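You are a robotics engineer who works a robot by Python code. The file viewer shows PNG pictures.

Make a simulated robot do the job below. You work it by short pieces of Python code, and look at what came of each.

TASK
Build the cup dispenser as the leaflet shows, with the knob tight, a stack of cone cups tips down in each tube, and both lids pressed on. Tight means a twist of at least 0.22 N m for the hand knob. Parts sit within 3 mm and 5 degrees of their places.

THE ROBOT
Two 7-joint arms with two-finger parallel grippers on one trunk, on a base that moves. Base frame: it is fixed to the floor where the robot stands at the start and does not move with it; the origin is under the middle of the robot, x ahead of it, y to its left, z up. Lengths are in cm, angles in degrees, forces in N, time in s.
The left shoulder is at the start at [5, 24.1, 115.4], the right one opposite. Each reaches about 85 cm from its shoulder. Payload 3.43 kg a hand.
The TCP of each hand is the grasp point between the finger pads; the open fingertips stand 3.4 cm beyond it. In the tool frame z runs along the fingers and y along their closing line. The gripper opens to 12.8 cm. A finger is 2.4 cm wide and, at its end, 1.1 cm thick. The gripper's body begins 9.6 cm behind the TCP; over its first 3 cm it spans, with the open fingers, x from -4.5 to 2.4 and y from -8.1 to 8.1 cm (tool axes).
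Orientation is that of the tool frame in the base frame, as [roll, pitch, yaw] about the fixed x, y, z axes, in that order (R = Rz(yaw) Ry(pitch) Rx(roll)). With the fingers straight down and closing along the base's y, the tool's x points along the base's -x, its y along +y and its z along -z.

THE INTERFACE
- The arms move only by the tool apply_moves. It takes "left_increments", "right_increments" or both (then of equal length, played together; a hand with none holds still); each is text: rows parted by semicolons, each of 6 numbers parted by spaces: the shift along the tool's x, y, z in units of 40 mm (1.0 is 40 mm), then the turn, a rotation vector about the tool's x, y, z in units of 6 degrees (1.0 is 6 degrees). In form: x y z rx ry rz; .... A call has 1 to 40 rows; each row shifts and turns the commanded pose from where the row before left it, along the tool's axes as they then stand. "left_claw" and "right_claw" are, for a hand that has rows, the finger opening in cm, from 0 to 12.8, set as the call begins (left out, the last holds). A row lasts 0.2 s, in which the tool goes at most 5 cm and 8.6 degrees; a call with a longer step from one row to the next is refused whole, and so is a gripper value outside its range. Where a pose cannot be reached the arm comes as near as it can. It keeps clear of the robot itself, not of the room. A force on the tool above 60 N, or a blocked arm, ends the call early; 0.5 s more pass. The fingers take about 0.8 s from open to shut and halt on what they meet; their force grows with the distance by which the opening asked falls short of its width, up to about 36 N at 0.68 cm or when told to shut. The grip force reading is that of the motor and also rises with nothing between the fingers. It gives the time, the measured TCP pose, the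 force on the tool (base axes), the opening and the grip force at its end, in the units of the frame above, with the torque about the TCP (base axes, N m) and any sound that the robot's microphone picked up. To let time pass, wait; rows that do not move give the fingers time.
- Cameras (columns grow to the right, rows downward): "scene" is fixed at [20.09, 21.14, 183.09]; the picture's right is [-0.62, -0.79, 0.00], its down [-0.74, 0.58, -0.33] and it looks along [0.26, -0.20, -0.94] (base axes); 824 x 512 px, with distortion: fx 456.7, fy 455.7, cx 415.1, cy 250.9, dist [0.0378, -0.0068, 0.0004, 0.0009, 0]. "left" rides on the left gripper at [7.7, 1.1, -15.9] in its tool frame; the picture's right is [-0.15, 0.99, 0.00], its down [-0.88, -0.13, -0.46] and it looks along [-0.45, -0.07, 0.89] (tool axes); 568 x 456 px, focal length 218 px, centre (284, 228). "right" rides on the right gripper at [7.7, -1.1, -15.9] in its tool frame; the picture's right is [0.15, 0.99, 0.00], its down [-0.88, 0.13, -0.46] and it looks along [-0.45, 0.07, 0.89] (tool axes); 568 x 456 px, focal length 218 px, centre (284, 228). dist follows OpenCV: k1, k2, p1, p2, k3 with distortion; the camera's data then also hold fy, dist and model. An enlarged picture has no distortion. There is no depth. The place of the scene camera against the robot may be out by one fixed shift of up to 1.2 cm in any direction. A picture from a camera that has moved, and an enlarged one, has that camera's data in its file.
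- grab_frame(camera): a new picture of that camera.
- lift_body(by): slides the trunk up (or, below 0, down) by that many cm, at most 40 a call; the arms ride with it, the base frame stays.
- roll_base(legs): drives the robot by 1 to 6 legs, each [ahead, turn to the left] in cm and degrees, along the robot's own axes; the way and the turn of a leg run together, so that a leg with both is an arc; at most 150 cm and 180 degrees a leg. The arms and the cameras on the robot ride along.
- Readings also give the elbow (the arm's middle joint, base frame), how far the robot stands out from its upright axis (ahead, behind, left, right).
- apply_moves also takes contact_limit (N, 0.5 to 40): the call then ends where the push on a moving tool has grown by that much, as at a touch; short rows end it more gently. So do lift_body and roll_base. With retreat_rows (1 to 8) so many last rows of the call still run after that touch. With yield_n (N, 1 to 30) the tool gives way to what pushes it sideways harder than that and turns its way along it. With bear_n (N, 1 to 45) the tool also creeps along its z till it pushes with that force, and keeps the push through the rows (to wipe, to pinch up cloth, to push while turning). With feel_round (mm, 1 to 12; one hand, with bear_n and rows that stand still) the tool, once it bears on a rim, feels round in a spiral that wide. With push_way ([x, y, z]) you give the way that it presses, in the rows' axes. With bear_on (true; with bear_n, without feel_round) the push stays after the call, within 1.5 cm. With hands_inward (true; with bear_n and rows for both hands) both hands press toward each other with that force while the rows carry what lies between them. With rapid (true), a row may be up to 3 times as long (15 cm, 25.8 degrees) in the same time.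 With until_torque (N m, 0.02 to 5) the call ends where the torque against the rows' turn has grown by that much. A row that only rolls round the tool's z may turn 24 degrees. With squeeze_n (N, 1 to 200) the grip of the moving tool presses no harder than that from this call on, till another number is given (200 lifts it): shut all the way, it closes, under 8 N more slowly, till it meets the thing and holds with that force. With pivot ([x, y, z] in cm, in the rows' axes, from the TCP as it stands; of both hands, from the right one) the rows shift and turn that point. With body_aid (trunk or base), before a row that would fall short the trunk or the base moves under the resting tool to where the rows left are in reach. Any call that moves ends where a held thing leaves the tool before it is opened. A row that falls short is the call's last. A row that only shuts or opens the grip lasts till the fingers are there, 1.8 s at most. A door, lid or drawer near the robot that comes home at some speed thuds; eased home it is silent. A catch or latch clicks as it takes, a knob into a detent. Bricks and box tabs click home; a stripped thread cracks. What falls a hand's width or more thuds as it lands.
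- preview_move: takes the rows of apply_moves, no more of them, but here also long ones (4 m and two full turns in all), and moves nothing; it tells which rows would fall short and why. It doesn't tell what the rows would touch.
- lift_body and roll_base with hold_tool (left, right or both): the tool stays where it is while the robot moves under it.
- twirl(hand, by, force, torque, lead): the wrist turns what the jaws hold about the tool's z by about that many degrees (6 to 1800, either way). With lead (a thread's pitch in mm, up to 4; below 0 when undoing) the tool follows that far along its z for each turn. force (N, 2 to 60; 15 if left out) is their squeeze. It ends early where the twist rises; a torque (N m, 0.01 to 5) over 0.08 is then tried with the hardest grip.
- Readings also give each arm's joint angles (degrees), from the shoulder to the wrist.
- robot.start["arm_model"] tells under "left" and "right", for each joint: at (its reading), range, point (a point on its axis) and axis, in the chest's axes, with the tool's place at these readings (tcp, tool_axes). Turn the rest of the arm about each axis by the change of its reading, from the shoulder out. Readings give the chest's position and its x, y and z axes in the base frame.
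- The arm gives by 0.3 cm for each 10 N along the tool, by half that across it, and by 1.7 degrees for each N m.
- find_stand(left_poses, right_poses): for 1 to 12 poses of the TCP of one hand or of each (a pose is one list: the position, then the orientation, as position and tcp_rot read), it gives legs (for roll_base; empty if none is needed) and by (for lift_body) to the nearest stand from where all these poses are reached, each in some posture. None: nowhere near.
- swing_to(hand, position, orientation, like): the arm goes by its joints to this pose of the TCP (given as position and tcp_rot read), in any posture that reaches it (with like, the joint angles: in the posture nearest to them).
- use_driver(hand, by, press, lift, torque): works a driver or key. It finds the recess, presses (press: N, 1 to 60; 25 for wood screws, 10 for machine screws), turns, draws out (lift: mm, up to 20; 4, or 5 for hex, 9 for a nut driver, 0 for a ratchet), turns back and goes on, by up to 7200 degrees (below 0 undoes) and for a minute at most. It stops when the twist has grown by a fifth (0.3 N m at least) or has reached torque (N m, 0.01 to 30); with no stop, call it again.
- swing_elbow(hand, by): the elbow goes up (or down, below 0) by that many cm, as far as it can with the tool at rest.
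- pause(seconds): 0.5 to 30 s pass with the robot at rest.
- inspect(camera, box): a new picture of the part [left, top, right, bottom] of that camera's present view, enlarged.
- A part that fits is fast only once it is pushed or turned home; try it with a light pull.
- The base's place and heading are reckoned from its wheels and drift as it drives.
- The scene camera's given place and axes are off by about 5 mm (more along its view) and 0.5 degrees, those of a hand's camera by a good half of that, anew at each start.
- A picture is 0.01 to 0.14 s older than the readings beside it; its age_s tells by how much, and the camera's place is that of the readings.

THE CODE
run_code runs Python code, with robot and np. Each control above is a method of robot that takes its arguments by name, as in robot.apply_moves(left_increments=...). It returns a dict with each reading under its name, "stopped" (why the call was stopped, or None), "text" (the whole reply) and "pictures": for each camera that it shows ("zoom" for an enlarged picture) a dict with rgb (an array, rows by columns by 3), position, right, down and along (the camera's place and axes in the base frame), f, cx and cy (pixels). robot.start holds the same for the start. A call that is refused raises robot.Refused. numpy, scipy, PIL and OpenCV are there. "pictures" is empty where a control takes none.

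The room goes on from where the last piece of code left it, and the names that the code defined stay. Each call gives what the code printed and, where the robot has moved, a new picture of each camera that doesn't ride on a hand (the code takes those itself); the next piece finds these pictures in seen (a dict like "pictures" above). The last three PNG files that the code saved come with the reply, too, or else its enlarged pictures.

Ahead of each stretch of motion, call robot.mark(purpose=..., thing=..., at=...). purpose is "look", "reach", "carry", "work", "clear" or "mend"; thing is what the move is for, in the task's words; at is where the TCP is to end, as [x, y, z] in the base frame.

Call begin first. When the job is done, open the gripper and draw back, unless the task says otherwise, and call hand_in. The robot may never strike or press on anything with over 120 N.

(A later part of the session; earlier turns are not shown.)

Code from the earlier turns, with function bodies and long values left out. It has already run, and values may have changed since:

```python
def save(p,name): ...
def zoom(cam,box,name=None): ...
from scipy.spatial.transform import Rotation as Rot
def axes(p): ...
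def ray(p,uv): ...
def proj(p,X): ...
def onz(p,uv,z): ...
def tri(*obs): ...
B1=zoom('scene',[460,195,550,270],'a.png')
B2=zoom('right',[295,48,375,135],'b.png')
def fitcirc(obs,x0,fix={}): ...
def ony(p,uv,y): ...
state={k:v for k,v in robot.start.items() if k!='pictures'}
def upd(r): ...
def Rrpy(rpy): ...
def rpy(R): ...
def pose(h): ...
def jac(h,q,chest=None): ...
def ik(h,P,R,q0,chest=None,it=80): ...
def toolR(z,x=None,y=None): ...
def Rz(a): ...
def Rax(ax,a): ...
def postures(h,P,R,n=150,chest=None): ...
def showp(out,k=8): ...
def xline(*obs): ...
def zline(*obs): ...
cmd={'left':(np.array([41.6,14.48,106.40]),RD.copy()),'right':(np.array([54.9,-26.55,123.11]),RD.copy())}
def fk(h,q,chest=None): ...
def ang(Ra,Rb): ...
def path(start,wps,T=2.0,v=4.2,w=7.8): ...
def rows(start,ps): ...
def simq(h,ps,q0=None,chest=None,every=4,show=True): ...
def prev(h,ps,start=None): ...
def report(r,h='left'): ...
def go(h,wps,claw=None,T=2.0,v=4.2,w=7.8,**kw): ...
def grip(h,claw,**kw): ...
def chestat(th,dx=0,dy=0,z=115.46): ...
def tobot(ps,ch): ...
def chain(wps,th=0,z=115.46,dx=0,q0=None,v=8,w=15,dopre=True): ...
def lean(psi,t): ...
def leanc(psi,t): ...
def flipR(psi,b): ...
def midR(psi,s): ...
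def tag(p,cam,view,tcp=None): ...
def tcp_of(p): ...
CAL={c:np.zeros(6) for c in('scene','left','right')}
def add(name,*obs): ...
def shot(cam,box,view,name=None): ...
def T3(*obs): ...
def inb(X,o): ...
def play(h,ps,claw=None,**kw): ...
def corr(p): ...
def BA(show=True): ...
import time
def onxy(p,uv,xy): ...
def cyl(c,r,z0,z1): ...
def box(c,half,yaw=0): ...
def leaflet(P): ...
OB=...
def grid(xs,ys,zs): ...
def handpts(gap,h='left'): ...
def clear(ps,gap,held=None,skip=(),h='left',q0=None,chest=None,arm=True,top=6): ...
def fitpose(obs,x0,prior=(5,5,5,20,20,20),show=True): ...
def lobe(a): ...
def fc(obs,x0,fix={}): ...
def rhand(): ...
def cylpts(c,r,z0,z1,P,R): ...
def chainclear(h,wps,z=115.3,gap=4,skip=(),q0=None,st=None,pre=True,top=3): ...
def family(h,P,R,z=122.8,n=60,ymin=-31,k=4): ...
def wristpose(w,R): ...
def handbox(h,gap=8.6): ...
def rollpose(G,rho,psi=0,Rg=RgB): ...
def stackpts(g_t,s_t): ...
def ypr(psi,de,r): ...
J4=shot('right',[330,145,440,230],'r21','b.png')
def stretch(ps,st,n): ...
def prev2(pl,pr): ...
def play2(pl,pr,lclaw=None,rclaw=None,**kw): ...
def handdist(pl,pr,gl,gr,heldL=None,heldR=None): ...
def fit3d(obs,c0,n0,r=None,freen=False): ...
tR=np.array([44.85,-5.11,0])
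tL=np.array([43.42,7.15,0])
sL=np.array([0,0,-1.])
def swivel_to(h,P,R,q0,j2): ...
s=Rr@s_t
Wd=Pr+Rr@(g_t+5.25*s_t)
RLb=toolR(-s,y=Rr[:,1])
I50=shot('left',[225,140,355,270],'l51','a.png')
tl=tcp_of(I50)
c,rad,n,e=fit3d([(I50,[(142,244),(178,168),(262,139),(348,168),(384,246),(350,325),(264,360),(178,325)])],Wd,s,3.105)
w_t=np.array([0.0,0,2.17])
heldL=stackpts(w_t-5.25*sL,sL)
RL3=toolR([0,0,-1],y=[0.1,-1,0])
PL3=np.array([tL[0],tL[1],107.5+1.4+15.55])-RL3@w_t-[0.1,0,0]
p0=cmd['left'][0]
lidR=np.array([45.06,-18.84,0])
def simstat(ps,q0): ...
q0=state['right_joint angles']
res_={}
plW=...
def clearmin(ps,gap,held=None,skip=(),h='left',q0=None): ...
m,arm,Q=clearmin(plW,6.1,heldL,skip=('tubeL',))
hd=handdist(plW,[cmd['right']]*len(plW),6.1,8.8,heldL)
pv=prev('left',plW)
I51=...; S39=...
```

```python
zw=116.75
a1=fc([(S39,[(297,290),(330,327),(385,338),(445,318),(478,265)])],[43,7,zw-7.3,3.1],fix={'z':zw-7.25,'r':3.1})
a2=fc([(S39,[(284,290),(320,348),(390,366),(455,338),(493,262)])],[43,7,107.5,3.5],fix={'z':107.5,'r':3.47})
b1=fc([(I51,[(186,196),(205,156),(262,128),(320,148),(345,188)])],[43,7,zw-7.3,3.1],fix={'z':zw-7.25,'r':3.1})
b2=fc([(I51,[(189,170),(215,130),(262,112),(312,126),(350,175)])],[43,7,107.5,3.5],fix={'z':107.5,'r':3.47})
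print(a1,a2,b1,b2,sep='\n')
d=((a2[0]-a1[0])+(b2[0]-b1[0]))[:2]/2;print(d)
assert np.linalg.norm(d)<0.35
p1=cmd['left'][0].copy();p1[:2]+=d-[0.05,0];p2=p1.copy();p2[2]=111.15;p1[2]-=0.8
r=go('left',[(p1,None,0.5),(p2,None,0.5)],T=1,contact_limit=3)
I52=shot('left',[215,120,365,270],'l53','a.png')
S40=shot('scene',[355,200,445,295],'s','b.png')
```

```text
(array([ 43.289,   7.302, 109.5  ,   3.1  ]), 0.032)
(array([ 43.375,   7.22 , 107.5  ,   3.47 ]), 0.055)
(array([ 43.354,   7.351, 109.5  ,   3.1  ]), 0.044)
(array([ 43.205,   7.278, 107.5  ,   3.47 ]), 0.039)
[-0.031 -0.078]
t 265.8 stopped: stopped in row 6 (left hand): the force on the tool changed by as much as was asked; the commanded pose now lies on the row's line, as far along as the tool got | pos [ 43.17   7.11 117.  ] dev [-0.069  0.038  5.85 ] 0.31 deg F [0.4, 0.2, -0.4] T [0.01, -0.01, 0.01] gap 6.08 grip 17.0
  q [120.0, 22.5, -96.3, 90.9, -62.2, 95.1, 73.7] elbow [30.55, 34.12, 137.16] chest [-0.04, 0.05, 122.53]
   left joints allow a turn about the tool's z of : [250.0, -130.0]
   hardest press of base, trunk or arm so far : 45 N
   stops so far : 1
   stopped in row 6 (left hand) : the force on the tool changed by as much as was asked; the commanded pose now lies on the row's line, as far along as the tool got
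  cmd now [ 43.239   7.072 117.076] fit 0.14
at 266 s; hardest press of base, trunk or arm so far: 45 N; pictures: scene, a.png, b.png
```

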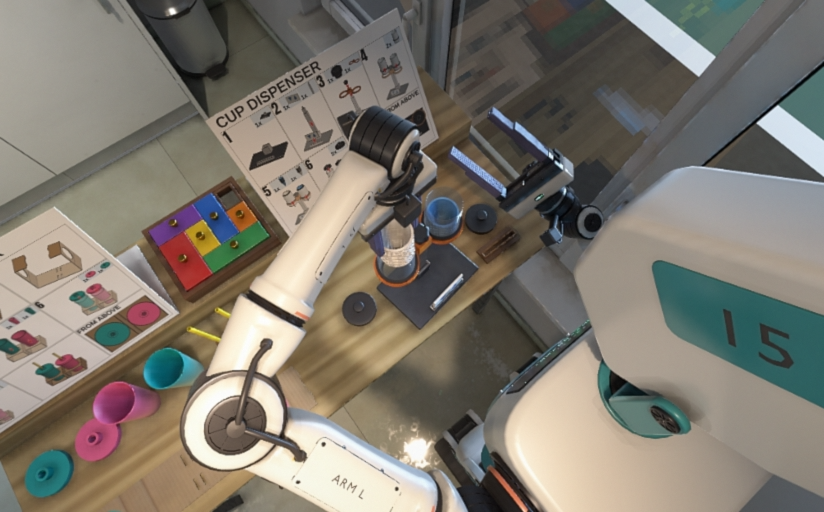

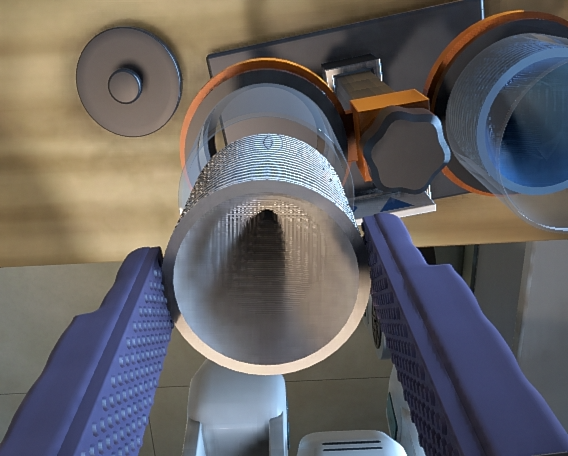

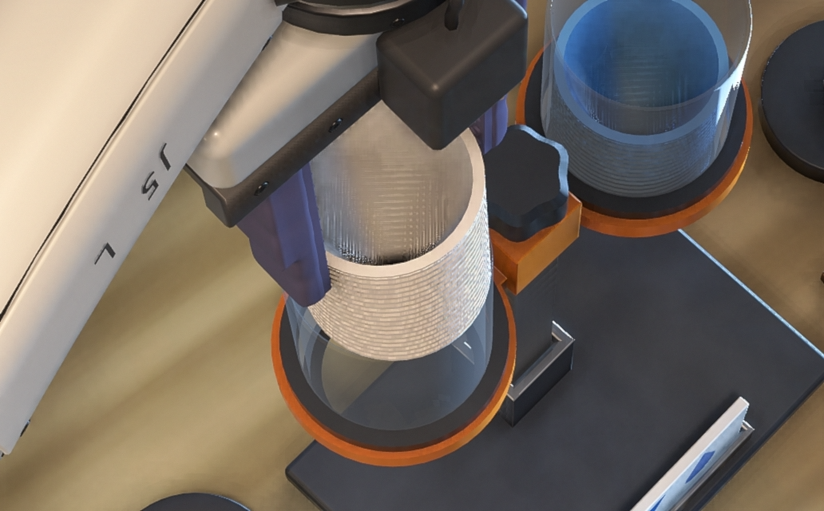

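```python
I53=shot('left',[245,140,325,205],'l53','a.png')
S41=shot('scene',[372,225,422,275],'s','b.png')
zr=107.55
print(fc([(S40,[(309,312),(340,348),(398,360),(455,341),(488,292)])],[43,7,zr,3.1],fix={'z':zr,'r':3.1}))
print(fc([(I52,[(190,198),(210,160),(267,134),(322,155),(348,195)])],[43,7,zr,3.1],fix={'z':zr,'r':3.1}))
print('tube',fc([(I52,[(178,185),(205,135),(262,113),(315,128),(352,180)])],[43,7,107.5,3.5],fix={'z':107.5,'r':3.47}))
print('wide',fc([(I52,[(163,272),(195,203),(264,180),(335,204),(369,275),(340,346),(266,374),(195,346)])],[43,7,114.8,3.1],fix={'z':114.82}),fc([(S40,[(330,266),(380,277),(440,260),(475,222),(485,180),(470,130)])],[43,7,114.8,3.1],fix={'z':114.82,'r':3.1}))
```

```text
(array([ 42.997,   7.137, 107.55 ,   3.1  ]), 0.036)
(array([ 43.073,   7.122, 107.55 ,   3.1  ]), 0.055)
tube (array([ 43.474,   7.25 , 107.5  ,   3.47 ]), 0.023)
wide (array([ 43.201,   7.217, 114.82 ,   3.127]), 0.037) (array([ 43.34 ,   7.076, 114.82 ,   3.1  ]), 0.009)
at 266 s; hardest press of base, trunk or arm so far: 45 N; pictures: a.png, b.png
```

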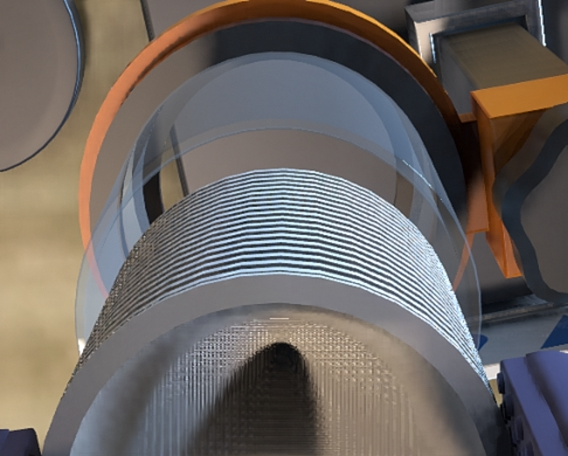

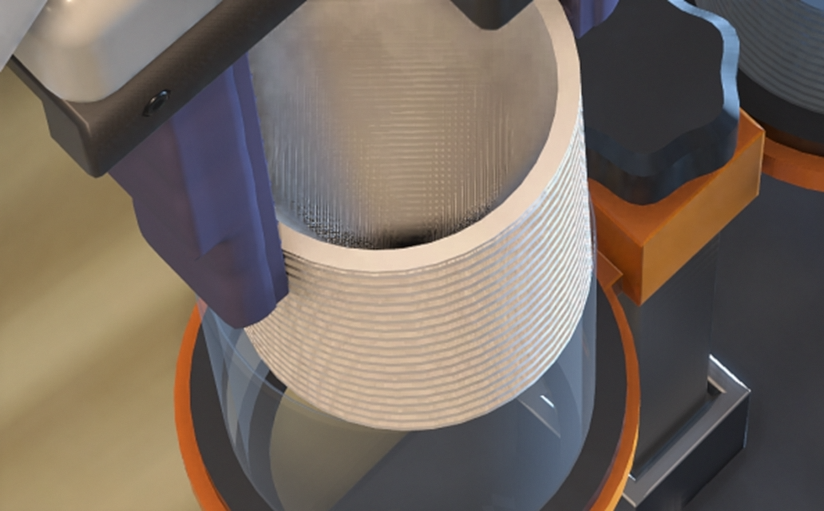

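```python
p0,R0_=cmd['left'];wc=p0+R0_@w_t
R1_=Rax([0,1,0],-1.9)@R0_;p1=wc+[0.16,0.09,0]-R1_@w_t
robot.mark(purpose='mend',thing='white stack of cone cups',at=list(map(float,p1)))
r=go('left',[(p0+[0,0,0.25],R0_,0.3),(p1+[0,0,0.35],R1_,0.3)],T=1,w=1.2)
I54=shot('left',[215,120,365,270],'l54','a.png')
S42=shot('scene',[355,200,445,295],'s','b.png')
print(tcp_of(I54)[0])
```

```text
t 266.8 stopped: None | pos [ 43.38   7.32 117.44] dev [0.053 0.158 0.016] 0.09 deg F [-0.2, 0.4, -0.4] T [0.01, 0.03, -0.01] gap 6.08 grip 17.4
  q [120.8, 23.1, -96.1, 92.2, -63.3, 94.5, 74.3] elbow [30.18, 34.44, 137.24] chest [-0.04, 0.06, 122.54]
   left joints allow a turn about the tool's z of : [250.0, -130.0]
   hardest press of base, trunk or arm so far : 45 N
   stops so far : 1
[ 43.449   7.312 117.566]
at 267 s; hardest press of base, trunk or arm so far: 45 N; pictures: scene, a.png, b.png
```

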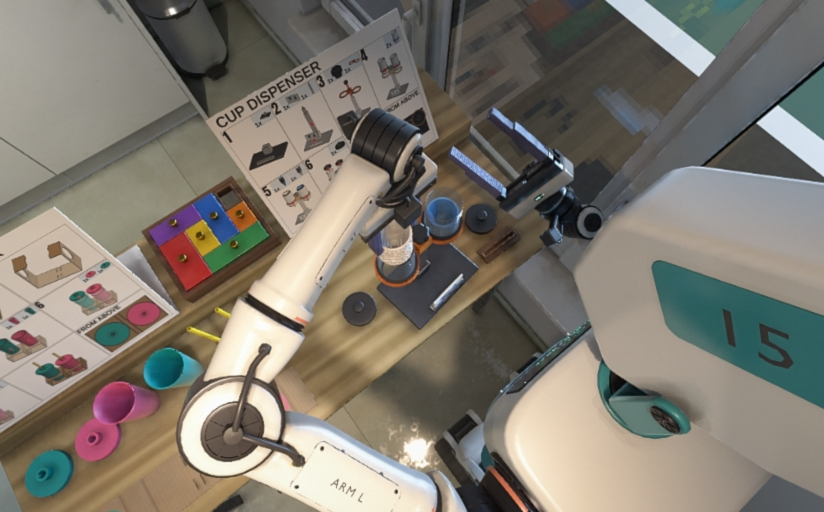

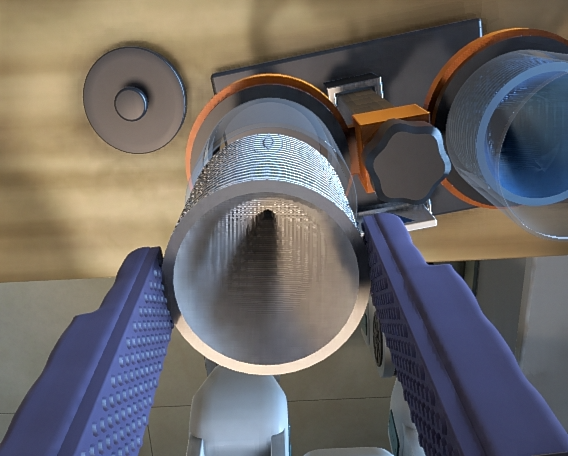

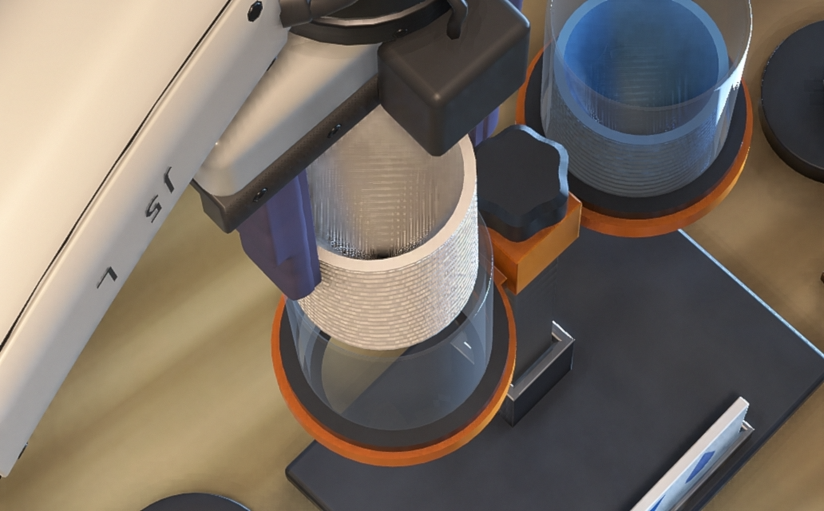

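```python
I55=shot('left',[245,140,325,205],'l54','a.png')
S43=shot('scene',[372,225,422,275],'s','b.png')
```

```text
at 267 s; hardest press of base, trunk or arm so far: 45 N; pictures: a.png, b.png
```

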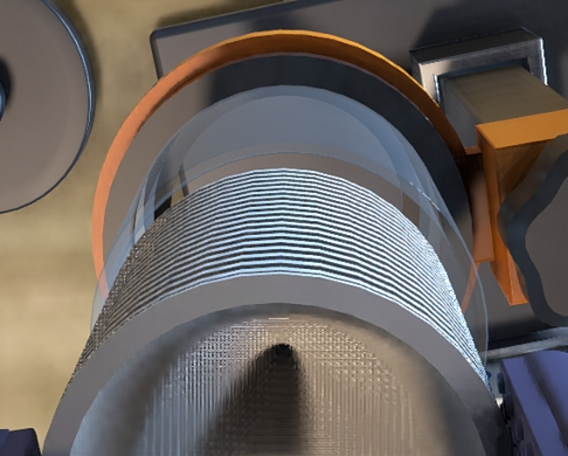

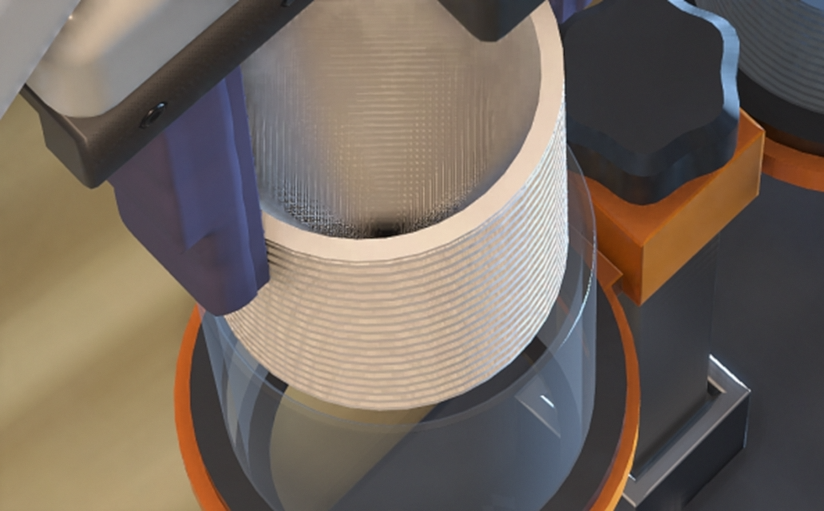

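```python
zr=107.98
a1=fc([(S43,[(226,320),(280,380),(340,405),(390,410),(460,396),(520,355),(560,285)])],[43,7,zr,3.1],fix={'z':zr,'r':3.1})
a2=fc([(S43,[(203,315),(250,375),(320,423),(395,436),(470,420),(540,378),(585,305),(598,240),(585,178)])],[43,7,107.5,3.5],fix={'z':107.5})
b1=fc([(I55,[(135,248),(175,203),(230,176),(285,168),(340,176),(400,212),(440,260)])],[43,7,zr,3.1],fix={'z':zr,'r':3.1})
b2=fc([(I55,[(93,310),(112,245),(160,185),(230,151),(285,144),(350,153),(410,185),(460,240),(486,310)])],[43,7,107.5,3.5],fix={'z':107.5})
print(a1,a2,b1,b2,sep='\n')
d=((a2[0]-a1[0])+(b2[0]-b1[0]))[:2]/2;print(d)
assert np.linalg.norm(d)<0.3
p1=cmd['left'][0].copy();p1[:2]+=d*0.8;p2=p1.copy();p2[2]=111.2;p1[2]-=0.1
robot.mark(purpose='carry',thing='white stack of cone cups',at=list(map(float,p2)))
r=go('left',[(p1,None,0.15),(p1-[0,0,0.7],None,0.25),(p2,None,0.5)],T=1,contact_limit=3)
I56=shot('left',[215,120,365,270],'l56','a.png')
S44=shot('scene',[355,200,445,295],'s','b.png')
```

```text
(array([ 43.418,   7.28 , 107.98 ,   3.1  ]), 0.012)
(array([ 43.42 ,   7.127, 107.5  ,   3.479]), 0.027)
(array([ 43.581,   7.282, 107.98 ,   3.1  ]), 0.017)
(array([ 43.523,   7.205, 107.5  ,   3.492]), 0.023)
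[-0.028 -0.115]
t 270.3 stopped: None | pos [ 43.21   7.04 111.18] dev [-0.094 -0.03  -0.02 ] 0.14 deg F [0.1, 0.2, -1.2] T [-0.01, 0.02, 0.02] gap 6.08 grip 17.2
  q [115.5, 24.1, -99.3, 98.2, -68.7, 87.9, 77.4] elbow [31.48, 34.95, 134.8] chest [-0.03, 0.05, 122.54]
   left joints allow a turn about the tool's z of : [250.0, -120.0]
   hardest press of base, trunk or arm so far : 45 N
   stops so far : 1
at 270 s; hardest press of base, trunk or arm so far: 45 N; pictures: scene, a.png, b.png
```

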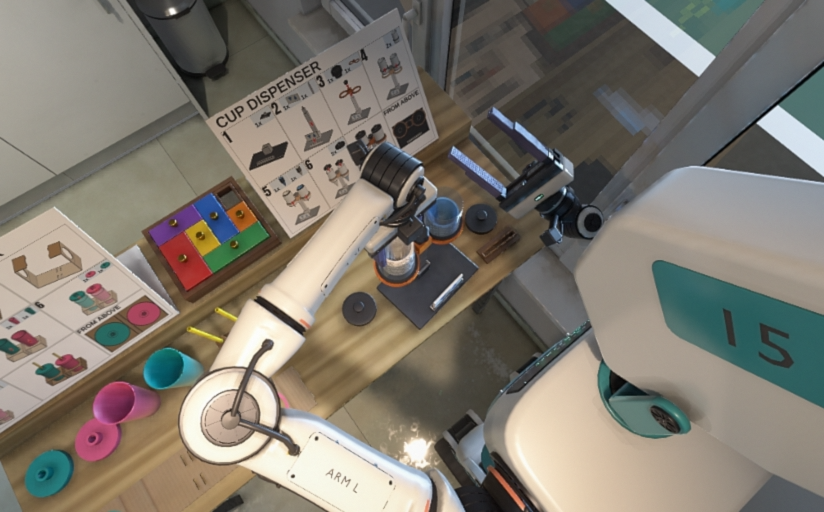

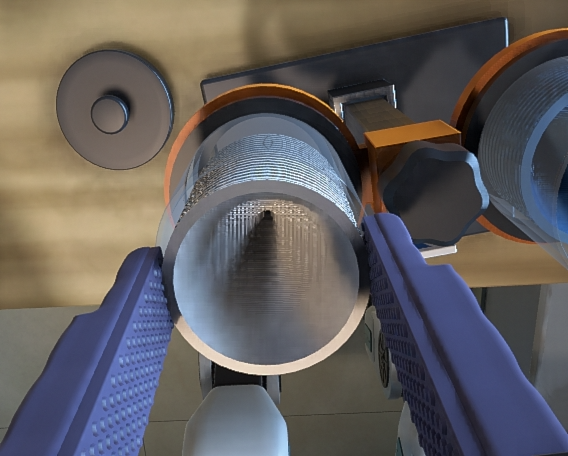

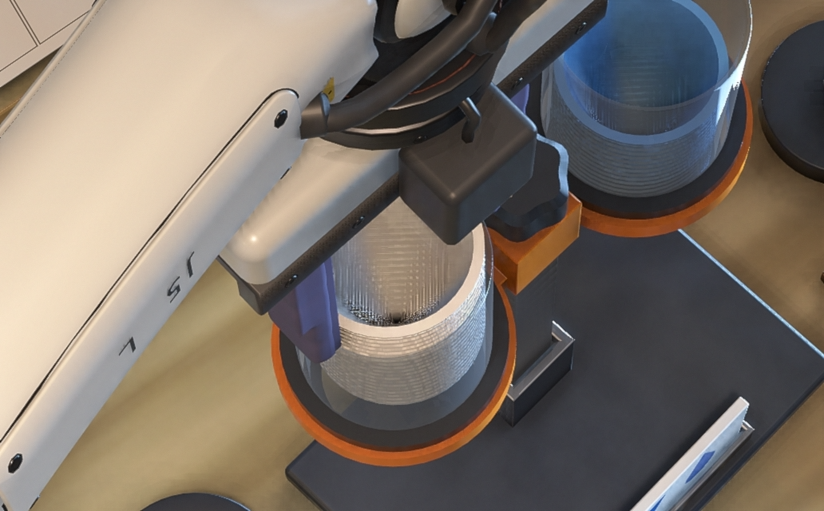

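```python
robot.mark(purpose='clear',thing='white stack of cone cups',at=list(map(float,cmd['left'][0])))
r=grip('left',7.4)
I57=shot('left',[215,120,365,270],'l57','a.png')
S45=shot('scene',[355,200,445,295],'s','b.png')
OB['coneL']=cyl(tL,2.0,87.5,96)
lidL=np.array([45.10,17.23,0]);OB['lidL']=cyl(lidL,3.87,80,81.6);OB['lidLk']=cyl(lidL,1.2,80,83.15)
RlL=leanc(-95,25);PlL=np.array([lidL[0],lidL[1],83.2])-RlL[:,2]*2.4;preL=PlL+[0,0.8,3.5]
p0=cmd['left'][0]
pl=path(cmd['left'],[(p0+[0,0,2.5],None,2.5),(np.array([45,21,111]),Rot.from_matrix([cmd['left'][1],RlL,RlL]).mean().as_matrix()),(preL+[0,1.5,8],RlL),(preL,RlL,3)],T=1.8)
m,arm,Q=clearmin(pl[1:],5.0);print(prev('left',pl))
m,arm,Q2=clearmin([(PlL,RlL)],4.0,q0=Q[-1])
print('right')
for de,psi in((25,2),(28,2)):
    Rl=ypr(psi,de,0);Pl=np.array([lidR[0],lidR[1],83.3])-Rl[:,2]*2.5;prel=Pl-Rl[:,2]*1.5+[0,0,3.0]
    pr=path(cmd['right'],[wristpose([23,-24,101],ypr(16,4,66)),(prel+[-0.5,0,1.5],Rl),(prel,Rl,2)],T=1.8)
    m,arm,Q=clearmin(pr,6.0,h='right');print(simstat(pr,state['right_joint angles'])[1],prev('right',pr))
    m,arm,Q2=clearmin([(Pl,Rl)],4.0,h='right',q0=Q[-1])
    heldLid=np.vstack([cylpts(lidR,3.87,80.2,81.6,Pl,Rl)])
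    for psi2 in(45,55,65):
        Rl2=ypr(psi2,de,0);Pl2=np.array([tR[0],tR[1],83.3+27.3+0.6])-Rl2[:,2]*2.5
        for nm,mid in(('a',wristpose([27,-23.5,106],ypr(psi+5,de,0))),('b',wristpose([30,-24,110],ypr(psi+5,de,0)))):
            pc=path((Pl,Rl),[(Pl+[0,0,3],Rl,2.5),mid,(Pl2+[3,-8,2.0],ypr(psi2*0.65,de,0)),(Pl2+[0,0,1],Rl2),(Pl2,Rl2,1)],T=1.8)
            print(de,psi2,nm,simstat(pc,Q2[-1])[1],prev('right',pr+[(Pl,Rl)]+pc)[:110])
```

```text
t 271.1 stopped: None | pos [ 43.2    7.04 111.18] dev [-0.104 -0.03  -0.02 ] 0.14 deg F [-0.4, -0.9, -0.2] T [0.01, 0.0, 0.02] gap 7.37 grip 0.0
  q [115.5, 24.1, -99.3, 98.2, -68.7, 87.9, 77.4] elbow [31.48, 34.95, 134.8] chest [-0.04, 0.05, 122.54]
   left_mean force : [0.11, 0.32, -0.35]
   right_mean force : [0.12, 0.11, 0.08]
   left joints allow a turn about the tool's z of : [250.0, -120.0]
   hardest press of base, trunk or arm so far : 45 N
   stops so far : 1
rows 18 [(('finger', 'tubeL'), (1.8, 4)), (('finger', 'lidLk'), (2.7, 17)), (('finger', 'lidL'), (3.7, 17)), (('finger', 'table'), (5.0, 17)), (('finger', 'knob'), (5.6, 0)), (('cam', 'tubeL'), (5.9, 17))] end q [ 79.  54. -97.  98. -77.  60. -58.]
every row is in reach
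rows 1 [(('finger', 'lidL'), (0.2, 0)), (('finger', 'lidLk'), (0.8, 0)), (('finger', 'table'), (1.5, 0)), (('finger', 'base'), (4.5, 0)), (('cam', 'tubeL'), (5.2, 0)), (('cam', 'ringL'), (5.2, 0))] end q [ 75.  51. -98.  95. -79.  56. -59.]
right
rows 20 [(('finger', 'lidRk'), (3.0, 19)), (('finger', 'tubeR'), (3.8, 1)), (('finger', 'lidR'), (3.9, 19)), (('finger', 'ringR'), (4.1, 11)), (('finger', 'holder'), (5.0, 19)), (('finger', 'table'), (5.2, 19))] end q [-32.  -2.  -9. 131. -12. -34.   7.]
{'ymin': np.float64(-29.3), 'j6min': 15, 'j6max': 37, 'j4': 135, 'err': 0.01, 'end': array([-32.,  -2.,  -9., 131., -12., -34.,   7.])} every row is in reach
rows 1 [(('finger', 'lidR'), (0.2, 0)), (('finger', 'lidRk'), (0.8, 0)), (('finger', 'table'), (1.6, 0)), (('finger', 'holder'), (2.3, 0)), (('body', 'holder'), (4.8, 0)), (('cam', 'table'), (5.6, 0))] end q [-29.  -2.  -8. 122. -12. -29.   7.]
25 45 a {'ymin': np.float64(-32.7), 'j6min': 30, 'j6max': 95, 'j4': 144, 'err': 0.44, 'end': array([ 22.,  13., -11., 143.,  42., -92.,   1.])} right hand would fall short: row 29 (row 29: joint 4 at its end (1 is at the shoulder); short by 1.1 cm and 1.
25 45 b {'ymin': np.float64(-31.3), 'j6min': 30, 'j6max': 97, 'j4': 144, 'err': 0.01, 'end': array([ 22.,  10., -10., 143.,  41., -94.,  -1.])} every row is in reach
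25 55 a {'ymin': np.float64(-35.7), 'j6min': 30, 'j6max': 90, 'j4': 142, 'err': 0.01, 'end': array([ 24.,  19.,  -8., 137.,  58., -87.,  -6.])} every row is in reach
25 55 b {'ymin': np.float64(-33.7), 'j6min': 30, 'j6max': 93, 'j4': 141, 'err': 0.01, 'end': array([ 24.,  15.,  -6., 137.,  57., -90.,  -8.])} every row is in reach
25 65 a {'ymin': np.float64(-38.6), 'j6min': 30, 'j6max': 85, 'j4': 140, 'err': 0.01, 'end': array([ 27.,  24.,  -8., 129.,  73., -84., -15.])} every row is in reach
25 65 b {'ymin': np.float64(-36.1), 'j6min': 30, 'j6max': 90, 'j4': 138, 'err': 0.01, 'end': array([ 27.,  19.,  -5., 129.,  70., -89., -16.])} every row is in reach
rows 20 [(('finger', 'lidRk'), (3.1, 19)), (('finger', 'tubeR'), (3.8, 1)), (('finger', 'lidR'), (3.9, 19)), (('finger', 'ringR'), (4.1, 11)), (('finger', 'holder'), (5.1, 19)), (('finger', 'table'), (5.3, 19))] end q [-30.   0. -10. 132. -12. -41.   8.]
{'ymin': np.float64(-29.3), 'j6min': 15, 'j6max': 43, 'j4': 136, 'err': 0.01, 'end': array([-30.,   0., -10., 132., -12., -41.,   8.])} every row is in reach
rows 1 [(('finger', 'lidR'), (0.2, 0)), (('finger', 'lidRk'), (0.8, 0)), (('finger', 'table'), (1.6, 0)), (('finger', 'holder'), (2.5, 0)), (('body', 'holder'), (5.3, 0)), (('cam', 'table'), (6.0, 0))] end q [-28.  -0.  -9. 124. -13. -35.   9.]
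28 45 a {'ymin': np.float64(-32.2), 'j6min': 36, 'j6max': 101, 'j4': 144, 'err': 0.01, 'end': array([ 26.,  11., -12., 142.,  42., -97.,   2.])} right hand would fall short: row 29 (row 29: joint 4 at its end (1 is at the shoulder); short by 1.1 cm and 1.
28 45 b {'ymin': np.float64(-30.9), 'j6min': 36, 'j6max': 102, 'j4': 143, 'err': 0.01, 'end': array([ 25.,   9., -10., 142.,  41., -99.,   0.])} every row is in reach
28 55 a {'ymin': np.float64(-35.0), 'j6min': 36, 'j6max': 96, 'j4': 142, 'err': 0.01, 'end': array([ 27.,  17.,  -8., 136.,  57., -93.,  -5.])} every row is in reach
28 55 b {'ymin': np.float64(-33.1), 'j6min': 36, 'j6max': 99, 'j4': 140, 'err': 0.01, 'end': array([ 27.,  13.,  -6., 136.,  56., -96.,  -7.])} every row is in reach
28 65 a {'ymin': np.float64(-37.6), 'j6min': 36, 'j6max': 91, 'j4': 140, 'err': 0.01, 'end': array([ 30.,  22.,  -8., 128.,  71., -89., -13.])} every row is in reach
28 65 b {'ymin': np.float64(-35.2), 'j6min': 36, 'j6max': 95, 'j4': 138, 'err': 0.0, 'end': array([ 29.,  17.,  -5., 128.,  68., -94., -15.])} every row is in reach
at 271 s; hardest press of base, trunk or arm so far: 45 N; pictures: scene, a.png, b.png
```

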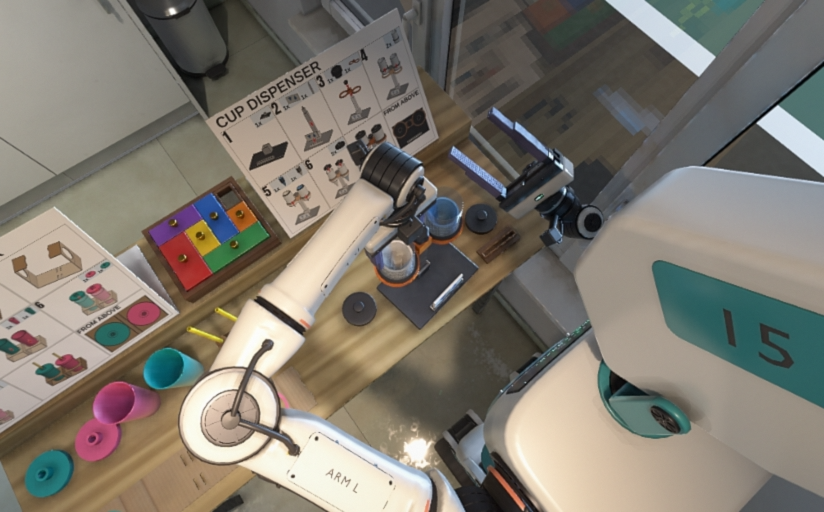

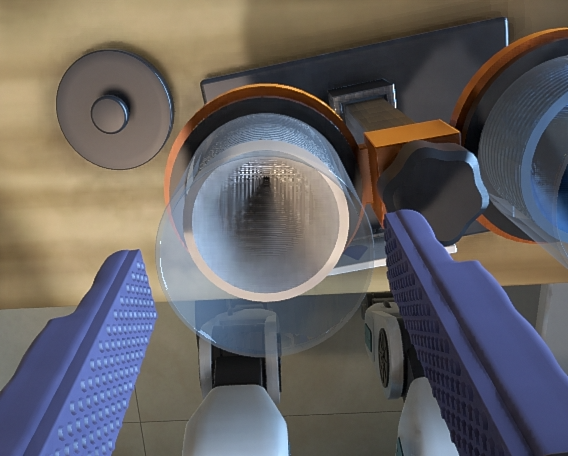

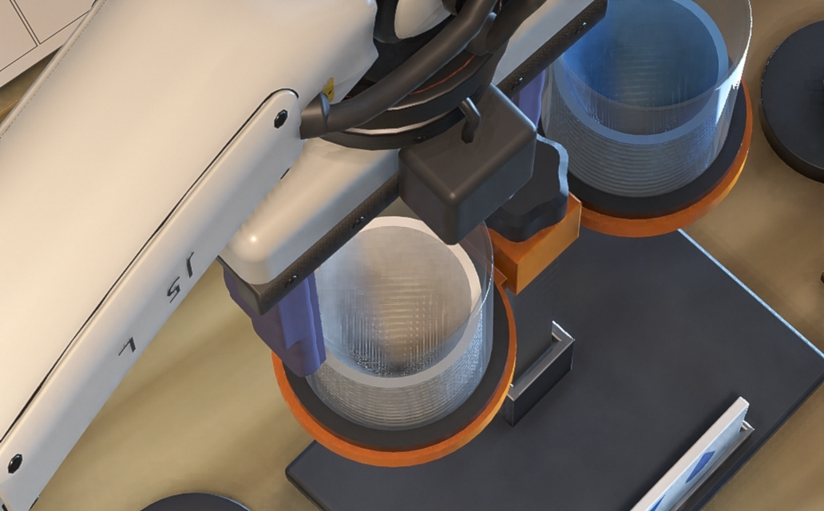

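```python
c,rad,n,e=fit3d([(I57,[(183,227),(206,171),(264,152),(324,172),(349,227),(326,280),(266,302),(207,280)]),(S45,[(385,216),(445,238),(474,300),(450,364),(388,388),(330,366)])],[43,7,103],[0,0,1],3.1);print('white wide end',c,e)
rng=np.random.default_rng(1);best=[]
q0=state['right_joint angles'];cache={}
t0=time.time()
while time.time()-t0<60:
    de=int(rng.choice([26,29,32]));psi=int(rng.choice([-10,-4,2]))
    Rl=ypr(psi,de,0);Pl=np.array([lidR[0],lidR[1],83.3])-Rl[:,2]*2.5;prel=Pl-Rl[:,2]*1.5+[0,0,3.0]
    if (de,psi) not in cache:
        pr=path(cmd['right'],[wristpose([23,-24,101],ypr(16,4,66)),(prel+[-0.5,0,1.5],Rl),(prel,Rl,2)],T=1.8)
        Qs,st_=simstat(pr+[(Pl,Rl)],q0);cache[(de,psi)]=(pr,Qs[-1],st_)
    psi2=rng.uniform(42,58);Rl2=ypr(psi2,de,0);Pl2=np.array([tR[0],tR[1],111.2])-Rl2[:,2]*2.5
    m1=(np.array([rng.uniform(48,56),rng.uniform(-22,-16),rng.uniform(94,103)]),ypr(rng.uniform(psi-5,25),de,0))
    m2=(np.array([rng.uniform(46,56),rng.uniform(-17,-11),113.5]),ypr(rng.uniform(5,45),de,0))
    wps=[(Pl+[0,0,3],Rl,2.5),m1,m2,(Pl2+[0,0,1],Rl2),(Pl2,Rl2,1)]
    pc=path((Pl,Rl),wps,T=1.8);Qs,st_=simstat(pc,cache[(de,psi)][1])
    if st_['j4']<=141 and st_['j6max']<=107 and st_['err']<0.05: best.append((st_['ymin'],de,psi,psi2,wps,st_))
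best.sort(key=lambda b:-b[0]);print(len(best))
for b in best[:6]:print(b[1],b[2],round(b[3]),[np.round(w[0]) for w in b[4][1:3]],[round(np.degrees(np.arctan2(w[1][1,2],w[1][0,2]))) for w in b[4][1:3]],b[5])
for k,v in cache.items():print(k,v[2])
```

```text
white wide end [ 43.394   7.22  103.64 ] 0.10770674774830163
522
26 2 48 [array([ 52., -19., 102.]), array([ 54., -15., 114.])] [0, 9] {'ymin': np.float64(-23.1), 'j6min': 32, 'j6max': 105, 'j4': 141, 'err': 0.01, 'end': array([  22.,   -3.,   -2.,  141.,   40., -104.,  -14.])}
26 -4 50 [array([ 48., -16.,  98.]), array([ 51., -15., 114.])] [-7, 9] {'ymin': np.float64(-23.2), 'j6min': 34, 'j6max': 106, 'j4': 141, 'err': 0.01, 'end': array([  23.,   -3.,   -1.,  139.,   43., -105.,  -15.])}
26 2 51 [array([ 52., -19., 102.]), array([ 55., -14., 114.])] [-3, 6] {'ymin': np.float64(-23.4), 'j6min': 32, 'j6max': 105, 'j4': 139, 'err': 0.01, 'end': array([  23.,   -1.,   -1.,  139.,   44., -104.,  -14.])}
26 2 50 [array([ 52., -18., 102.]), array([ 54., -12., 114.])] [0, 13] {'ymin': np.float64(-23.6), 'j6min': 32, 'j6max': 104, 'j4': 140, 'err': 0.01, 'end': array([  23.,   -1.,   -2.,  140.,   43., -103.,  -13.])}
26 -10 51 [array([ 54., -17.,  97.]), array([ 53., -13., 114.])] [-7, 7] {'ymin': np.float64(-23.7), 'j6min': 39, 'j6max': 104, 'j4': 140, 'err': 0.01, 'end': array([  23.,   -1.,   -1.,  139.,   45., -104.,  -14.])}
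26 2 48 [array([ 53., -20.,  95.]), array([ 54., -12., 114.])] [-3, 10] {'ymin': np.float64(-23.7), 'j6min': 32, 'j6max': 104, 'j4': 141, 'err': 0.01, 'end': array([  22.,   -0.,   -3.,  141.,   41., -103.,  -12.])}
(29, -4) {'ymin': np.float64(-29.3), 'j6min': 15, 'j6max': 46, 'j4': 137, 'err': 0.01, 'end': array([-27.,  -3., -12., 123., -26., -38.,  20.])}
(26, -10) {'ymin': np.float64(-29.3), 'j6min': 15, 'j6max': 45, 'j4': 136, 'err': 0.01, 'end': array([-27.,  -3., -17., 120., -45., -38.,  39.])}
(32, -10) {'ymin': np.float64(-29.3), 'j6min': 15, 'j6max': 56, 'j4': 138, 'err': 0.01, 'end': array([-24.,  -3., -17., 123., -36., -48.,  31.])}
(29, -10) {'ymin': np.float64(-29.3), 'j6min': 15, 'j6max': 50, 'j4': 137, 'err': 0.01, 'end': array([-25.,  -3., -17., 122., -40., -43.,  34.])}
(26, 2) {'ymin': np.float64(-29.3), 'j6min': 15, 'j6max': 39, 'j4': 136, 'err': 0.01, 'end': array([-29.,  -1.,  -8., 123., -12., -31.,   8.])}
(29, 2) {'ymin': np.float64(-29.3), 'j6min': 15, 'j6max': 45, 'j4': 137, 'err': 0.01, 'end': array([-27.,   0.,  -9., 124., -13., -37.,  10.])}
(32, 2) {'ymin': np.float64(-29.3), 'j6min': 15, 'j6max': 52, 'j4': 138, 'err': 0.01, 'end': array([-25.,   3., -11., 126., -13., -43.,  12.])}
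(26, -4) {'ymin': np.float64(-29.3), 'j6min': 15, 'j6max': 40, 'j4': 136, 'err': 0.01, 'end': array([-28.,  -3., -12., 122., -30., -33.,  24.])}
(32, -4) {'ymin': np.float64(-29.3), 'j6min': 15, 'j6max': 52, 'j4': 138, 'err': 0.01, 'end': array([-25.,  -3., -12., 125., -24., -44.,  18.])}
at 271 s; hardest press of base, trunk or arm so far: 45 N; pictures: none, as the robot has not moved
```

```python
import inspect
print(OB.keys())
print(cmd)
p=robot.grab_frame(camera='scene')['pictures']['scene']
from PIL import Image
Image.fromarray(p['rgb']).save('/tmp/s.png')
```

```text
dict_keys(['table', 'shelf', 'leaflet', 'window', 'base', 'socket', 'sign', 'holder', 'lidL', 'lidLk', 'lidR', 'lidRk', 'tubeL', 'tubeR', 'straw1', 'straw2', 'cups', 'post', 'ringL', 'ringR', 'knob', 'coneR', 'coneL'])
{'left': (array([ 43.304,   7.07 , 111.2  ]), array([[ 0.994,  0.099,  0.033],
       [ 0.1  , -0.995, -0.   ],
       [ 0.033,  0.003, -0.999]])), 'right': (array([ 46.17, -14.11, 116.29]), array([[-0.579, -0.175,  0.797],
       [ 0.707, -0.595,  0.383],
       [ 0.407,  0.785,  0.468]]))}
at 271 s; hardest press of base, trunk or arm so far: 45 N; pictures: s.png
```

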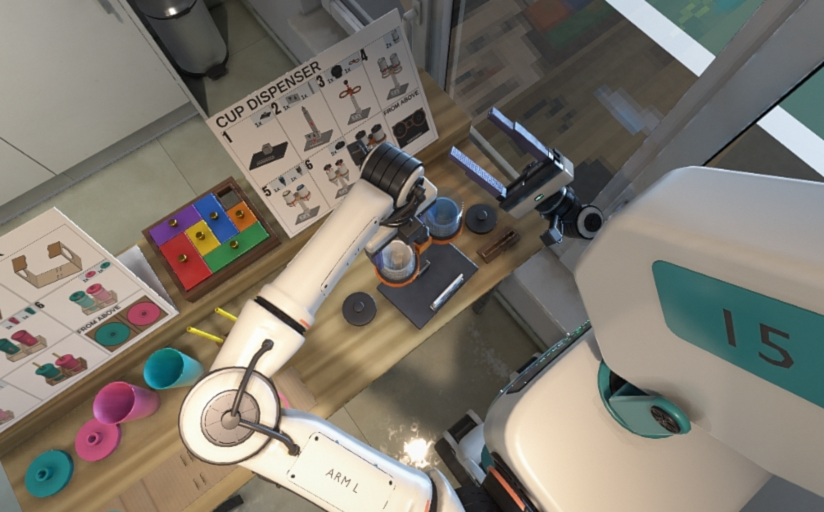

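```python
qL=state['left_joint angles'];qR=state['right_joint angles']
print(qL,qR,lidL,lidR,tL,tR)
p0,R0=cmd['left']
RlL=leanc(-95,25);PlL=np.array([lidL[0],lidL[1],83.2])-RlL[:,2]*2.4;preL=PlL+[0,0.8,3.5]
print(RlL,PlL)
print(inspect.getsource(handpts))
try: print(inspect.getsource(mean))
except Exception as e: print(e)
Rm=Rot.from_matrix([R0,RlL,RlL]).mean().as_matrix()
pl=path(cmd['left'],[(p0+[0,0,2.5],None,2.5),(np.array([45,21,111.]),Rm),(preL+[0,1.5,8],RlL),(preL,RlL,3)],T=1.8)
print(prev('left',pl))
m,a,Q=clearmin(pl,5,h='left',q0=qL);print(m,a)
m,a,Q=clearmin(pl,7.4,h='left',q0=qL);print(m,a)
for p,R in pl: print(np.round(p,1),np.round(R[:,2],2))
z=shot('scene',[330,270,400,340],'lids','lidL')
```

```text
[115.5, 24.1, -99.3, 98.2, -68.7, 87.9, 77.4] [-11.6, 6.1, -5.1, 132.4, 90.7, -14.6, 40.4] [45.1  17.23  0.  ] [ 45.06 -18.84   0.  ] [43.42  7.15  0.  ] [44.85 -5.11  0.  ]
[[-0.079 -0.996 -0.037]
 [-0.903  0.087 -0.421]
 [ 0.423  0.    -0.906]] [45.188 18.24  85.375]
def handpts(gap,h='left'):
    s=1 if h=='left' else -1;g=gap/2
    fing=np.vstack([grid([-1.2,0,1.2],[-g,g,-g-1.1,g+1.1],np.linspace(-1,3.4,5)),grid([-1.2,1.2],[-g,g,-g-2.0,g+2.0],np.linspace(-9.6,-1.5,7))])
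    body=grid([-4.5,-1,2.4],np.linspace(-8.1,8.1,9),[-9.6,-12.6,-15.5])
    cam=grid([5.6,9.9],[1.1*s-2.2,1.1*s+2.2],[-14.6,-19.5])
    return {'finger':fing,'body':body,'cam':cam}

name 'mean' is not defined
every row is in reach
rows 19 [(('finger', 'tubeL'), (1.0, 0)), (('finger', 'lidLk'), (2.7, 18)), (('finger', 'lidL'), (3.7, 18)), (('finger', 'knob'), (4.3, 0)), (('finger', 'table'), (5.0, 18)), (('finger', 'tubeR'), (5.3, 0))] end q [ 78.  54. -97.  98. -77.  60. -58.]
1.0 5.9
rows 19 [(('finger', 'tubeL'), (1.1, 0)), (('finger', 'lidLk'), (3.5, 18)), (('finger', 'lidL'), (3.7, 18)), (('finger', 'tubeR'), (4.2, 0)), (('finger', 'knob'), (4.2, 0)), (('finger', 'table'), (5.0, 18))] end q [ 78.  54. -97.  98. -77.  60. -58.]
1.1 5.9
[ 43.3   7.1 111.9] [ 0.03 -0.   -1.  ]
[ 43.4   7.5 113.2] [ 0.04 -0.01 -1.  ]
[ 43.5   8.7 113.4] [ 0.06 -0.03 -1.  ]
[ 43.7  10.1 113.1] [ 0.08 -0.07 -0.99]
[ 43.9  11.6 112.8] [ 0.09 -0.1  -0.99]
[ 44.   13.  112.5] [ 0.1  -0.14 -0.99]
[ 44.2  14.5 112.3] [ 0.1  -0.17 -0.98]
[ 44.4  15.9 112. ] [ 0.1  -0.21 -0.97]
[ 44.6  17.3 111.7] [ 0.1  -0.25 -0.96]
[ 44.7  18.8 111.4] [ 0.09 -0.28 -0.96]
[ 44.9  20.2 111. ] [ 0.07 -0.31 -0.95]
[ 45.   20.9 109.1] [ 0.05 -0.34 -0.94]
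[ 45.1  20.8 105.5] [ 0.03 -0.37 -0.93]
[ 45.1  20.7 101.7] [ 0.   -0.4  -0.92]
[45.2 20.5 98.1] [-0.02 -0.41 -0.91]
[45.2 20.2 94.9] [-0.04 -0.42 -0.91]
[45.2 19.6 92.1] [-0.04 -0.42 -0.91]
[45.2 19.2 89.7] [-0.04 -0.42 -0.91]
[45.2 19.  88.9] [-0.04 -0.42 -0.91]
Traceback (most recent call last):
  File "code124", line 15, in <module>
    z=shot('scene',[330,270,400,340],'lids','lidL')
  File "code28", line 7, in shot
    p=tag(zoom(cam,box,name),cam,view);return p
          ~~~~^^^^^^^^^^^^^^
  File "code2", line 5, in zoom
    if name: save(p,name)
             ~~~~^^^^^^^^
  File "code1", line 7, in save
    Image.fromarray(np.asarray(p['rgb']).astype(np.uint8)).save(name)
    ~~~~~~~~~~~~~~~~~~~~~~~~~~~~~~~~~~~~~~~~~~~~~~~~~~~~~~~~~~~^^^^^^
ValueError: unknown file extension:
at 271 s; hardest press of base, trunk or arm so far: 45 N; pictures: scene, 473_zoom.png
```

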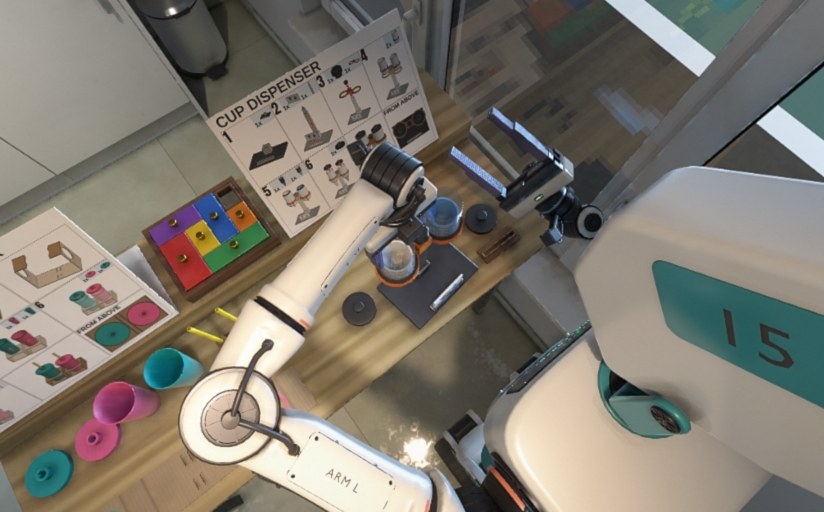

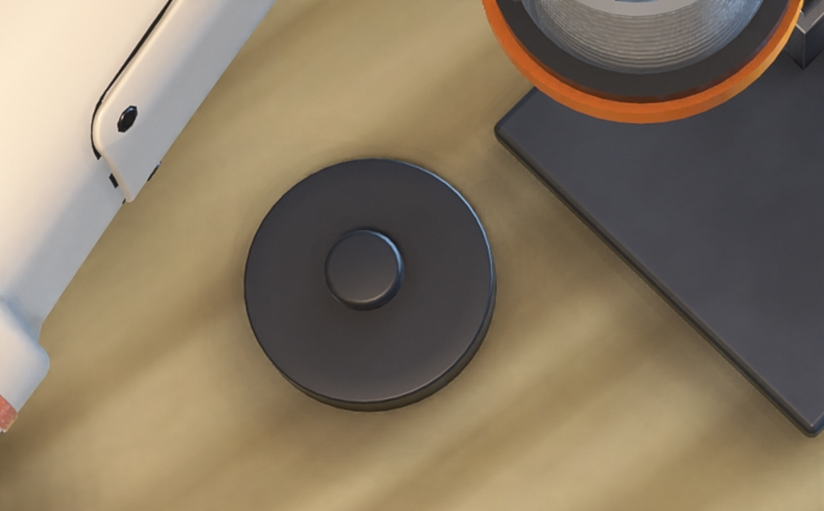

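```python
assert m>0.9 and a>4
robot.mark(purpose='reach',thing='left lid',at=[round(float(x),1) for x in PlL])
r=play('left',pl,5.0)
pA=robot.grab_frame(camera='left')['pictures']['left'];save(pA,'/tmp/l.png')
pp=tag(pA,'left','lidpre')
uv=proj(corr(pp),np.array([lidL[0],lidL[1],82.]));print(uv)
zA=shot('left',[int(uv[0]-62),int(uv[1]-50),int(uv[0]+62),int(uv[1]+50)],'lidpre','/tmp/z.png')
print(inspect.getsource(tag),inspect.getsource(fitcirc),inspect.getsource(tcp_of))
print(CAL)
```

```text
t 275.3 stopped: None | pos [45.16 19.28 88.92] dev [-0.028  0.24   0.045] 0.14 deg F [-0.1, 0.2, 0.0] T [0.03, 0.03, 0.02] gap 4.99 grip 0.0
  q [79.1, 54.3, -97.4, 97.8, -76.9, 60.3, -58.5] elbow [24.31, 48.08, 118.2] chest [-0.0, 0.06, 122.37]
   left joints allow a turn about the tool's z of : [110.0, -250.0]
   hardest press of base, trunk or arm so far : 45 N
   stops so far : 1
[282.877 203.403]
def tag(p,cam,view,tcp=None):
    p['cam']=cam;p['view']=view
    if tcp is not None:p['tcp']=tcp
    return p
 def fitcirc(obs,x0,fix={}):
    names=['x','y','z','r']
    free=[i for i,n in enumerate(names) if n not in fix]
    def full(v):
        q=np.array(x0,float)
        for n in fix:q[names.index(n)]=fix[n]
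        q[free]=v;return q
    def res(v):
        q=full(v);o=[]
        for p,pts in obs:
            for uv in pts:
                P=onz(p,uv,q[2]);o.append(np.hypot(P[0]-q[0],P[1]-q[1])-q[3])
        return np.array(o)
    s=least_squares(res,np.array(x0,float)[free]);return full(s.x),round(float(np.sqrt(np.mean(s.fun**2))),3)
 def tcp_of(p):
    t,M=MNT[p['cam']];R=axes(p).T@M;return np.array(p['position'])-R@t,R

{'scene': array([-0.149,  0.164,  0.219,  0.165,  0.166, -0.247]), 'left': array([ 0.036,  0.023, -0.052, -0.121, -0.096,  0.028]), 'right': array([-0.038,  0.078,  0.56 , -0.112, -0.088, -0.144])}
at 275 s; hardest press of base, trunk or arm so far: 45 N; pictures: scene, l.png, z.png
```

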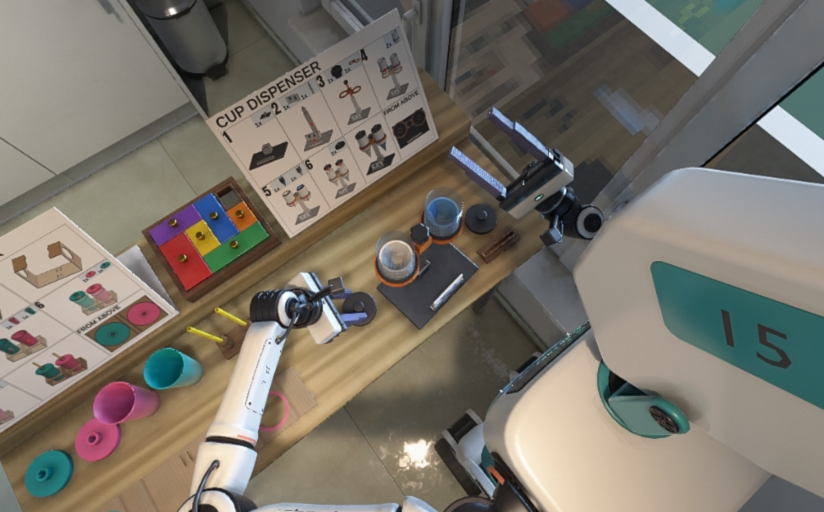

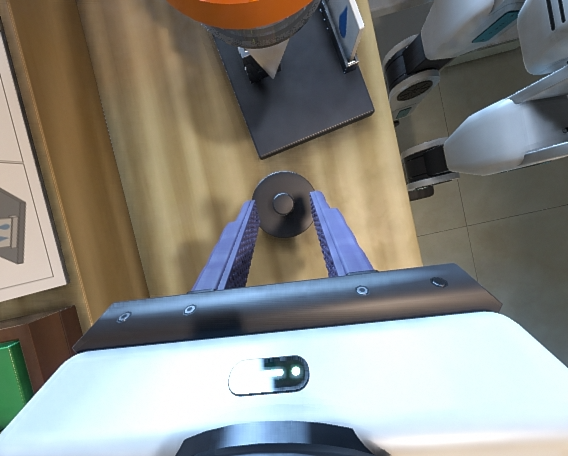

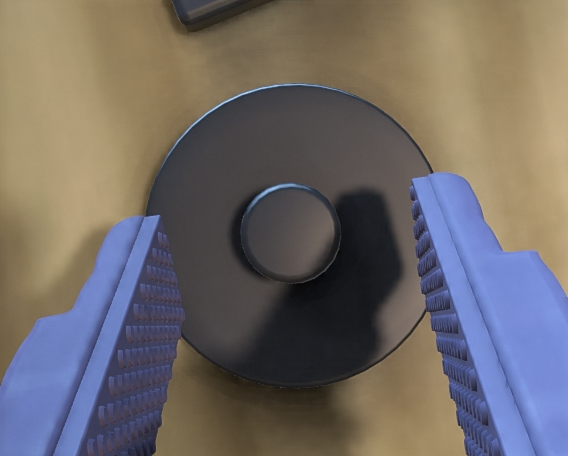

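```python
btn=[(290,184),(340,232),(291,283),(241,234),(326,198),(255,198),(326,268),(256,268)]
print('button',fc([(zA,btn)],[45.1,17.2,82.85,1.17],{'z':82.85}))
rim=[(292,84),(200,119),(158,175),(390,118),(428,165),(290,386),(200,356),(380,360)]
print('rim',fc([(zA,rim)],[45.1,17.2,81.4,3.85],{'z':81.4}))
print(tcp_of(zA),pose('left'))
sL=shot('scene',[362,220,432,290],'t2','/tmp/sL.png');sR=shot('scene',[408,180,478,250],'t2','/tmp/sR.png')
print(sL['rgb'].shape)
```

```text
button (array([45.018, 17.39 , 82.85 ,  1.183]), 0.009)
rim (array([45.036, 17.385, 81.4  ,  3.82 ]), 0.021)
(array([45.   , 19.427, 88.854]), array([[-0.077, -0.996, -0.039],
       [-0.904,  0.087, -0.419],
       [ 0.421,  0.003, -0.907]])) (array([45.16, 19.28, 88.92]), array([[-0.079, -0.996, -0.038],
       [-0.904,  0.088, -0.419],
       [ 0.421,  0.002, -0.907]]))
(511, 824, 3)
at 275 s; hardest press of base, trunk or arm so far: 45 N; pictures: sL.png, sR.png
```

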